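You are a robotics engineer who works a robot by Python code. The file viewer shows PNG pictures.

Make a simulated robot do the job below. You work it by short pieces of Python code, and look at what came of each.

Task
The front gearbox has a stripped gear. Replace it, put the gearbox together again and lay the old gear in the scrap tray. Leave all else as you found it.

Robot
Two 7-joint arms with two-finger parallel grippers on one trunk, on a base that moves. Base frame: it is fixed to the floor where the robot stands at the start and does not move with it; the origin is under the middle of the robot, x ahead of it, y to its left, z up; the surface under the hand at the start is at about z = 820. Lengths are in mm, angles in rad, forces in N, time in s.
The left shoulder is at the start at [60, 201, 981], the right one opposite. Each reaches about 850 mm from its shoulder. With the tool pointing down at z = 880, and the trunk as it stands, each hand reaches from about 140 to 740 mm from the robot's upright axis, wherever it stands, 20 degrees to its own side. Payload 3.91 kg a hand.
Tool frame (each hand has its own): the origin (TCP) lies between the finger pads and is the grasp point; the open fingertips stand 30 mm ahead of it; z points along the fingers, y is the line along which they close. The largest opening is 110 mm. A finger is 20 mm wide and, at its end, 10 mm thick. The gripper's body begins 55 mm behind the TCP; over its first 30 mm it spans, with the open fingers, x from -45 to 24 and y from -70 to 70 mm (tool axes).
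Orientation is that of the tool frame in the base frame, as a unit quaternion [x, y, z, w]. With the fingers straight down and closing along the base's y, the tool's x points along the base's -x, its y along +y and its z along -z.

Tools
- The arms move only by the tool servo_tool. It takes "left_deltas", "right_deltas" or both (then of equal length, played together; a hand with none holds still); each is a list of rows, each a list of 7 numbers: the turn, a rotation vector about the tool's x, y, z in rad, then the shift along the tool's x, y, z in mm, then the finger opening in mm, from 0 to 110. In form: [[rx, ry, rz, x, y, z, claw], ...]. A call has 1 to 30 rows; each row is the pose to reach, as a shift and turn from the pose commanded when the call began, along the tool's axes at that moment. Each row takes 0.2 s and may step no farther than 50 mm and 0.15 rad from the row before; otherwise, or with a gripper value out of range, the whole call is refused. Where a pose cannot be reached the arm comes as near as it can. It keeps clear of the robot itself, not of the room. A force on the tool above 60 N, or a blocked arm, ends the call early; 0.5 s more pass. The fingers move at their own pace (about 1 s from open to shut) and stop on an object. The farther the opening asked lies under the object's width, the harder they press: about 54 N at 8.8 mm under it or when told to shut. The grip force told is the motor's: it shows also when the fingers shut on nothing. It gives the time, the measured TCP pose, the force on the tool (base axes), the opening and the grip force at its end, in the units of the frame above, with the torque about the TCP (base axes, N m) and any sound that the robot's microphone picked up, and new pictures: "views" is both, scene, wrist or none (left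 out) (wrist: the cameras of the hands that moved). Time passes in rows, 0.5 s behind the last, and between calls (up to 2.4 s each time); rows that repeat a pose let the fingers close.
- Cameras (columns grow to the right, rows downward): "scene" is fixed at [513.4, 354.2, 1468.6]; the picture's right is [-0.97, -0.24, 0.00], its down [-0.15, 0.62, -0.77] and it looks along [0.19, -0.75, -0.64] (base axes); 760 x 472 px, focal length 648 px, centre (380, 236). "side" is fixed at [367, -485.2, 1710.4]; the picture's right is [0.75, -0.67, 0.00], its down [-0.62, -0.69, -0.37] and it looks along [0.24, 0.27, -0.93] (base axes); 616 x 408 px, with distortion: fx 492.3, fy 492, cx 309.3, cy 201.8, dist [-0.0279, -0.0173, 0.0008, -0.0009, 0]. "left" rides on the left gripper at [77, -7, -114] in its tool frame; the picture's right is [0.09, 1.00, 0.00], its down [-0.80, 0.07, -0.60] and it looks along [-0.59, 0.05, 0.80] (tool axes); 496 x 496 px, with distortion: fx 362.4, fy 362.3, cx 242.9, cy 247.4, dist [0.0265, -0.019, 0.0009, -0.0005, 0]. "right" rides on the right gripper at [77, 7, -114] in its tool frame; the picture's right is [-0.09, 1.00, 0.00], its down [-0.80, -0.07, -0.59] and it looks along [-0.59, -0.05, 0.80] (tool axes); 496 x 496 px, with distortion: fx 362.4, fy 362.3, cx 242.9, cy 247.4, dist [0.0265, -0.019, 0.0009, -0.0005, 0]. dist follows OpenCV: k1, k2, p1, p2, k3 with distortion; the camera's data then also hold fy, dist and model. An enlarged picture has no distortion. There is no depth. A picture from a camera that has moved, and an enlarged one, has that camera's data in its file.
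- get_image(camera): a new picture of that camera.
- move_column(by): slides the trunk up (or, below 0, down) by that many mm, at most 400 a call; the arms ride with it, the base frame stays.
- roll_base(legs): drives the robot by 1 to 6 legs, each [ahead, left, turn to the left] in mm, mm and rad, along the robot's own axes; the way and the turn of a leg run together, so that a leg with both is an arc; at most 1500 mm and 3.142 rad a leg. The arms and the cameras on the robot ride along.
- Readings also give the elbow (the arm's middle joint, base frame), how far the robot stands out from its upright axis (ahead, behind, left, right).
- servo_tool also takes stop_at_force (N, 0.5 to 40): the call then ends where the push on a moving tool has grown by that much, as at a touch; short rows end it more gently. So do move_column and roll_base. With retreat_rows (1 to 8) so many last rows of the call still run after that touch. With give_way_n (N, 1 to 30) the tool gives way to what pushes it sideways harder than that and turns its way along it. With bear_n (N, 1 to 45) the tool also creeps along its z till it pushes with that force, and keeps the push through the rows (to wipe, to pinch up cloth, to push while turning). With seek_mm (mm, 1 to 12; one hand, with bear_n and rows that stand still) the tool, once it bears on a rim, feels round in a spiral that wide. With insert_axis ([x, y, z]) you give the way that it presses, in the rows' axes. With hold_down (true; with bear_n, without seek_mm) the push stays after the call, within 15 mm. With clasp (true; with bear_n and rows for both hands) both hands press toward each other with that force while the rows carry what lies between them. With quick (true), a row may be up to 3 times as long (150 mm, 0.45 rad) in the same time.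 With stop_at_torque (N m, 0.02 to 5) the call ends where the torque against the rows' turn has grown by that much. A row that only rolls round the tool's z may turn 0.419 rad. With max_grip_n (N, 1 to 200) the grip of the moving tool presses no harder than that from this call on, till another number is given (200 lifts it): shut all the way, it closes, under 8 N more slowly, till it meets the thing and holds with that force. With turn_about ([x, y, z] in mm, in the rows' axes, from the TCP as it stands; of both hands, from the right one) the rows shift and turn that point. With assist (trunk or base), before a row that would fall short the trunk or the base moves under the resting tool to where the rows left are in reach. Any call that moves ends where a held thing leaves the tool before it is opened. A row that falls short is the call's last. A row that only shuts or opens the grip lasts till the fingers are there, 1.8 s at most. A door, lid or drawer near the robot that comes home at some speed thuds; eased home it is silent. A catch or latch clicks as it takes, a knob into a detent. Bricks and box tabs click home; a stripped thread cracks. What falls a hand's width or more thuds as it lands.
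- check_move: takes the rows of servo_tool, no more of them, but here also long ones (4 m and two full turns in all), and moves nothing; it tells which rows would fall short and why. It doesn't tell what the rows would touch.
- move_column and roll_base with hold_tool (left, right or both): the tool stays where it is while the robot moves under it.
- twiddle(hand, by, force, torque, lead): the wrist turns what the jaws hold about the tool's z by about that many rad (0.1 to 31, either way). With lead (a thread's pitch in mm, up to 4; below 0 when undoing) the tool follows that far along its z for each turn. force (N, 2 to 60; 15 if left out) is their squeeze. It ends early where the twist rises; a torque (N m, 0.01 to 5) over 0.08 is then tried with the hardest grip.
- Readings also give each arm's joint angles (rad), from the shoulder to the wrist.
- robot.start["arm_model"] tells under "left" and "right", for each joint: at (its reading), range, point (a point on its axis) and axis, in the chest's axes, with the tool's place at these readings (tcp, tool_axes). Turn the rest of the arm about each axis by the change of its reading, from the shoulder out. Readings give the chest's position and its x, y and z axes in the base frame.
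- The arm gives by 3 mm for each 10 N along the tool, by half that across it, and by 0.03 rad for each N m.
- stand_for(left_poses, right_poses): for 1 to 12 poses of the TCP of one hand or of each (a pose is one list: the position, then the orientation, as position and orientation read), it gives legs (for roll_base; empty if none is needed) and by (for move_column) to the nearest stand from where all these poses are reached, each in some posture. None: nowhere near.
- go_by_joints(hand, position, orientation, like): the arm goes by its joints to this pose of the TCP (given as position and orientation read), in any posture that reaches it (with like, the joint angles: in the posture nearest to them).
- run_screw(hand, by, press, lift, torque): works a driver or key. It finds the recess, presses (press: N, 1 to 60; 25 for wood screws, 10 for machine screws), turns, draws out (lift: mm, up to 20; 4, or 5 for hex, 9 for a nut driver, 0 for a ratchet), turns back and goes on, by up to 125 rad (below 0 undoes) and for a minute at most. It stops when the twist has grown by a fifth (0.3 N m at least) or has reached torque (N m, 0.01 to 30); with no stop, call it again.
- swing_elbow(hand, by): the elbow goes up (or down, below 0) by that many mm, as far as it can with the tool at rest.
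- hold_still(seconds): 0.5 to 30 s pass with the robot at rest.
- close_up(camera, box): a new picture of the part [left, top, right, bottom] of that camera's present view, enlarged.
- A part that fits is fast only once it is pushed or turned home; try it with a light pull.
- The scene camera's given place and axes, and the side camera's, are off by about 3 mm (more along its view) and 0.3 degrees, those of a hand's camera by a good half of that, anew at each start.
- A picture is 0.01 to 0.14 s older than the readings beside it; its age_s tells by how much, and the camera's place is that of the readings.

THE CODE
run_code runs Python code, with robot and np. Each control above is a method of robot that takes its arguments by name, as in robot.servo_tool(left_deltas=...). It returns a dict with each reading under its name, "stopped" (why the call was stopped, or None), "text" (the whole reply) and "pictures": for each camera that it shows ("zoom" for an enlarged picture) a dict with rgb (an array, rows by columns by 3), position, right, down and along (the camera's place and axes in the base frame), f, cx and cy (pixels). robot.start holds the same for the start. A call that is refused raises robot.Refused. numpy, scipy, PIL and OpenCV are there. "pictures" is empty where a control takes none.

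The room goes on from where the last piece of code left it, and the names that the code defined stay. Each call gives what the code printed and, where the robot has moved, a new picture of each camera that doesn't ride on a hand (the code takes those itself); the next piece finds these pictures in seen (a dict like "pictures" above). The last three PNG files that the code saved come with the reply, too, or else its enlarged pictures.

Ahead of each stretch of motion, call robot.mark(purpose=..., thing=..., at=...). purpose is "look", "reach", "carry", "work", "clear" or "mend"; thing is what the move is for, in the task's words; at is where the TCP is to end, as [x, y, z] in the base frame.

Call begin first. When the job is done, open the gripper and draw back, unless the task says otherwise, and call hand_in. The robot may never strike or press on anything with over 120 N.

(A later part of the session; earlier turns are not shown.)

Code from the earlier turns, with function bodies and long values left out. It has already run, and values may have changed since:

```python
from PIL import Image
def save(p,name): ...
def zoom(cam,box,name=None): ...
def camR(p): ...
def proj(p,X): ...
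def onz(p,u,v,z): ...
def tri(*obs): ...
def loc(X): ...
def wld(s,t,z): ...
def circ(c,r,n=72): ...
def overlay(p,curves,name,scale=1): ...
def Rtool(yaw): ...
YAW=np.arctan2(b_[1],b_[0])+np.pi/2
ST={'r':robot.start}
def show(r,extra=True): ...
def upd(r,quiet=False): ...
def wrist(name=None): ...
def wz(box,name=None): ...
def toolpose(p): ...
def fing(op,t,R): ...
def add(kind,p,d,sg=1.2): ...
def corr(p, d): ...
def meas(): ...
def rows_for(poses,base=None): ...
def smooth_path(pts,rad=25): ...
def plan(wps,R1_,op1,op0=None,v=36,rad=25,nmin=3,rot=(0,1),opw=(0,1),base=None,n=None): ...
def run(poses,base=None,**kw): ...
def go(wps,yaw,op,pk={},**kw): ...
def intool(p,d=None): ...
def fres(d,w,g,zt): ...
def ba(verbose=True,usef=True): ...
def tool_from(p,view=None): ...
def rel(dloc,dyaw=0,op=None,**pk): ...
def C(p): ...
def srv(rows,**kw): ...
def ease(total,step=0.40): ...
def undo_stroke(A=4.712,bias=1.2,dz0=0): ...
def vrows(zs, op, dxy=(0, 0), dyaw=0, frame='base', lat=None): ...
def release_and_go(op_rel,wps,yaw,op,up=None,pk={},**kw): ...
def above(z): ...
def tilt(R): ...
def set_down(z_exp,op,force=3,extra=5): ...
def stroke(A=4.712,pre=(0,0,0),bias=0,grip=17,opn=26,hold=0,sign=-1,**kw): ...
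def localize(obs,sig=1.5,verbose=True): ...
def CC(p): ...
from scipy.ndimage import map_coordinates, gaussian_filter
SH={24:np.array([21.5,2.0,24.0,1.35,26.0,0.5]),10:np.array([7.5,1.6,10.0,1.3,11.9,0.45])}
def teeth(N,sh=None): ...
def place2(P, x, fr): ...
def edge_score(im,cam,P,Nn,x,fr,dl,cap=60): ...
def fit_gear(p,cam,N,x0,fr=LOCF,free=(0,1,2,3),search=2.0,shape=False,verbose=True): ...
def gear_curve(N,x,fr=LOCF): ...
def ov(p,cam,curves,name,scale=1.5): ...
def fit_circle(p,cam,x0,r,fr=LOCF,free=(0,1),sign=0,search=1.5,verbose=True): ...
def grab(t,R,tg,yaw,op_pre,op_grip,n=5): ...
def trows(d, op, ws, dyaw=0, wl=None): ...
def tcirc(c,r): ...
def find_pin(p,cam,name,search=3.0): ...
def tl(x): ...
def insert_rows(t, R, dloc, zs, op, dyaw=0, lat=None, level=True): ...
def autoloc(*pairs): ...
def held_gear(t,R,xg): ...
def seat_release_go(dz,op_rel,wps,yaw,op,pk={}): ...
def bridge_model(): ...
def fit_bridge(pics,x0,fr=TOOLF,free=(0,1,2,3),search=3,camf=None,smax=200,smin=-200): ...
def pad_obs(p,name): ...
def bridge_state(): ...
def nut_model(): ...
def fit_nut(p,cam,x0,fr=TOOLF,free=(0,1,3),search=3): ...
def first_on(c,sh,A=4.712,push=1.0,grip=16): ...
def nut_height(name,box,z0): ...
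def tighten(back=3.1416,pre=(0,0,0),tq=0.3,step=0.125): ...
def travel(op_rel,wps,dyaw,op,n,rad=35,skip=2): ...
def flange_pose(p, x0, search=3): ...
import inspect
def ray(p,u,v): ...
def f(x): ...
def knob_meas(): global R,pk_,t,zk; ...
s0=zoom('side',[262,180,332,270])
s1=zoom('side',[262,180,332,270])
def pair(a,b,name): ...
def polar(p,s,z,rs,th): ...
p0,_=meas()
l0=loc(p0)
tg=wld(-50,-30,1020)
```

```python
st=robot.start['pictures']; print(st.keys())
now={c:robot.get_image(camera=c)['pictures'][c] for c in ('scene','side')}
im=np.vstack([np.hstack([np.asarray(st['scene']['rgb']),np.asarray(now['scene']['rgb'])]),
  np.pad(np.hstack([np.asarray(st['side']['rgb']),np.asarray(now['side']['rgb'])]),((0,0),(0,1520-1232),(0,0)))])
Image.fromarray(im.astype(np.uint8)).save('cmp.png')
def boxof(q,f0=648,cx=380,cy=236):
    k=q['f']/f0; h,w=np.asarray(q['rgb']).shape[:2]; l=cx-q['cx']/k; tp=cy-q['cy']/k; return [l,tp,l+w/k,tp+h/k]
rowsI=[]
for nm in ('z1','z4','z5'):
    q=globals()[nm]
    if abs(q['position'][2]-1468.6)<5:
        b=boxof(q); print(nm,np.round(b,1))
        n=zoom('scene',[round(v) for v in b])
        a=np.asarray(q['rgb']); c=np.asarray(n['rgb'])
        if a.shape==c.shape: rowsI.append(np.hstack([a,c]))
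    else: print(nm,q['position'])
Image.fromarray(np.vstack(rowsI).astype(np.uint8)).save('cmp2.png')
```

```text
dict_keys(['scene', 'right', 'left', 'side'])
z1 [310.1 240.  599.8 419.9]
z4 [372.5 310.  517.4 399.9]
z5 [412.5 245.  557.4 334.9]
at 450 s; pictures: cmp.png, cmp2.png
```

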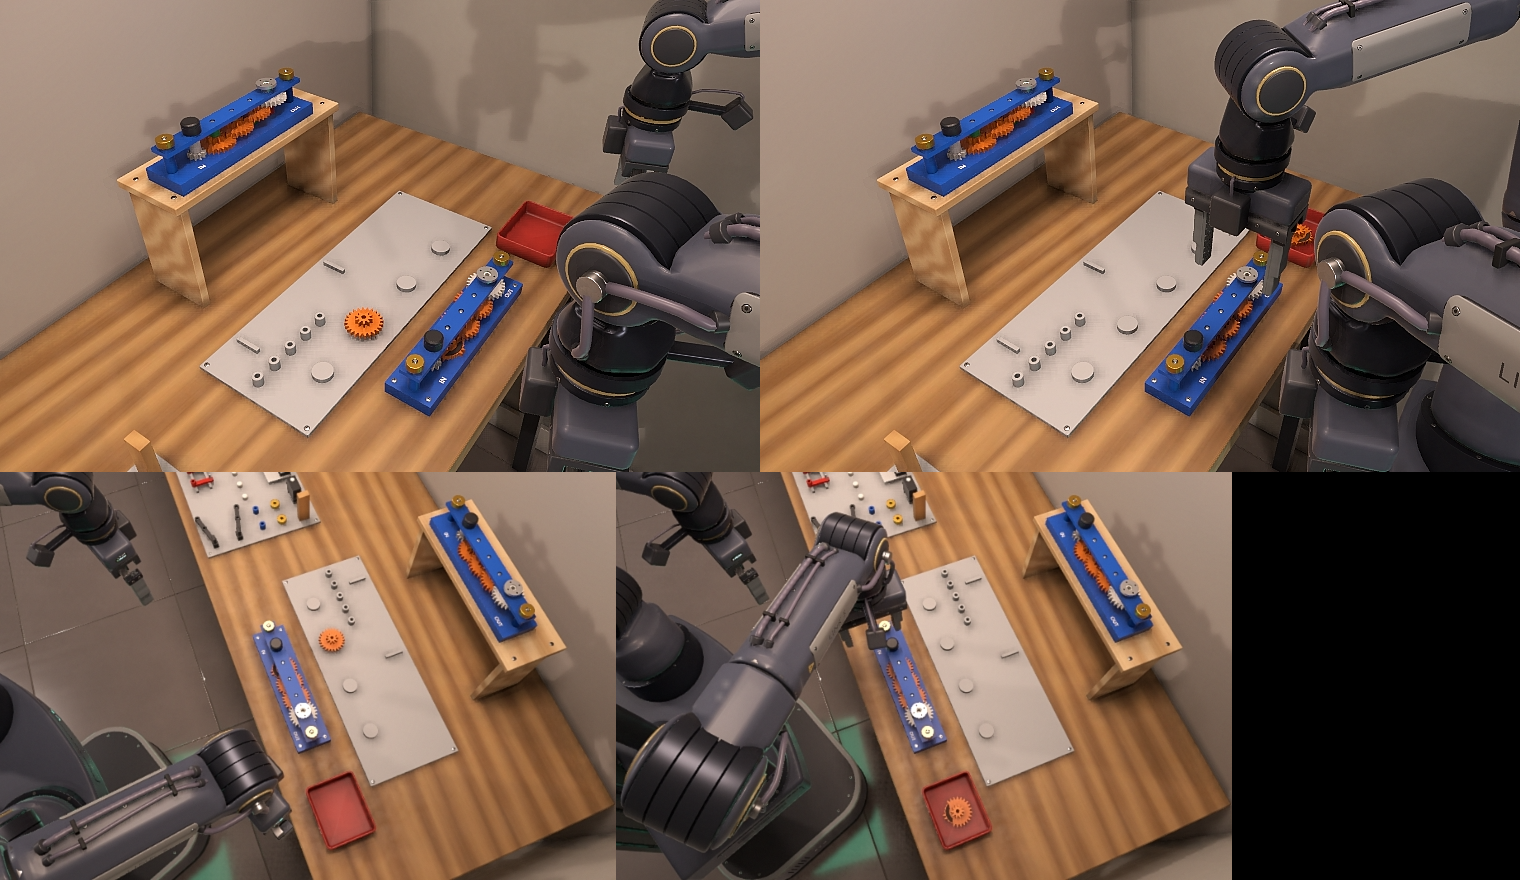

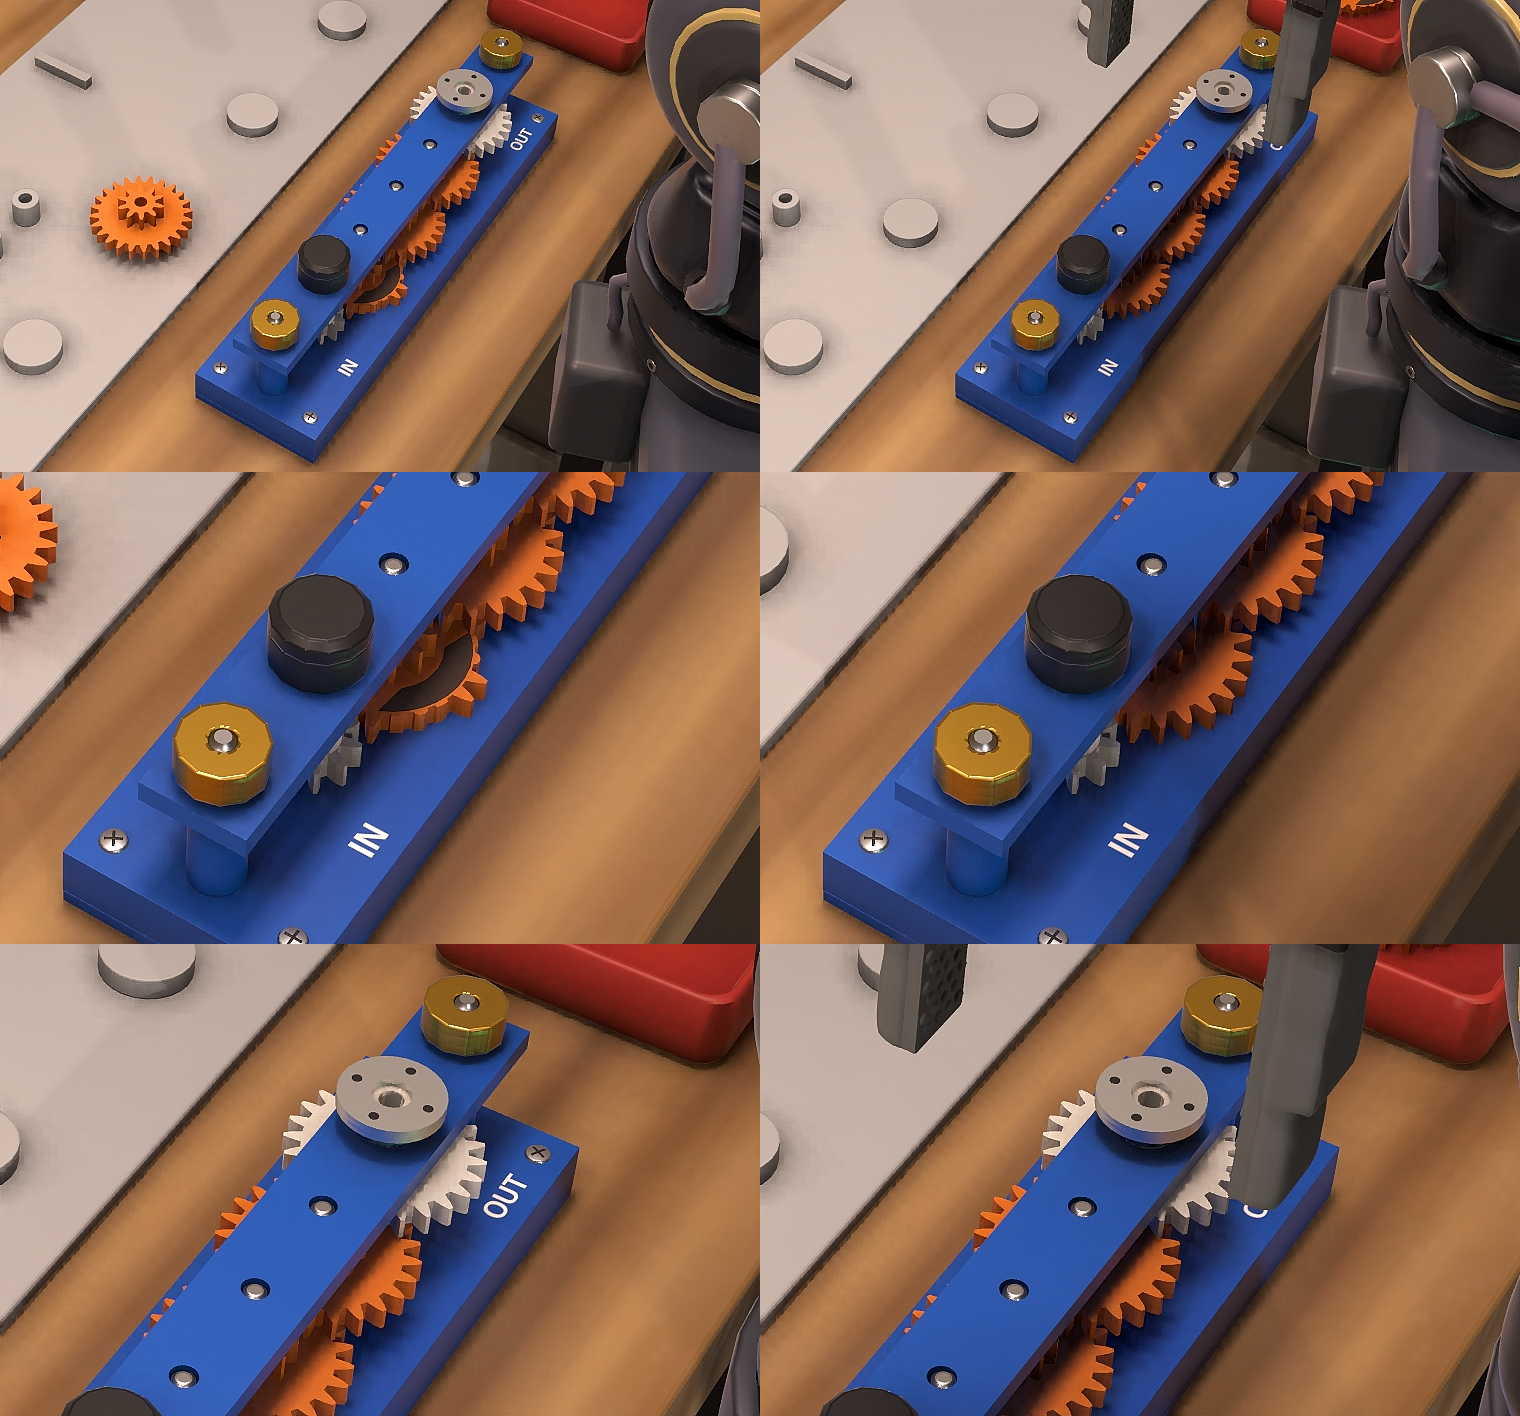

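Request:
hand_in()

```text
Handed in.
```

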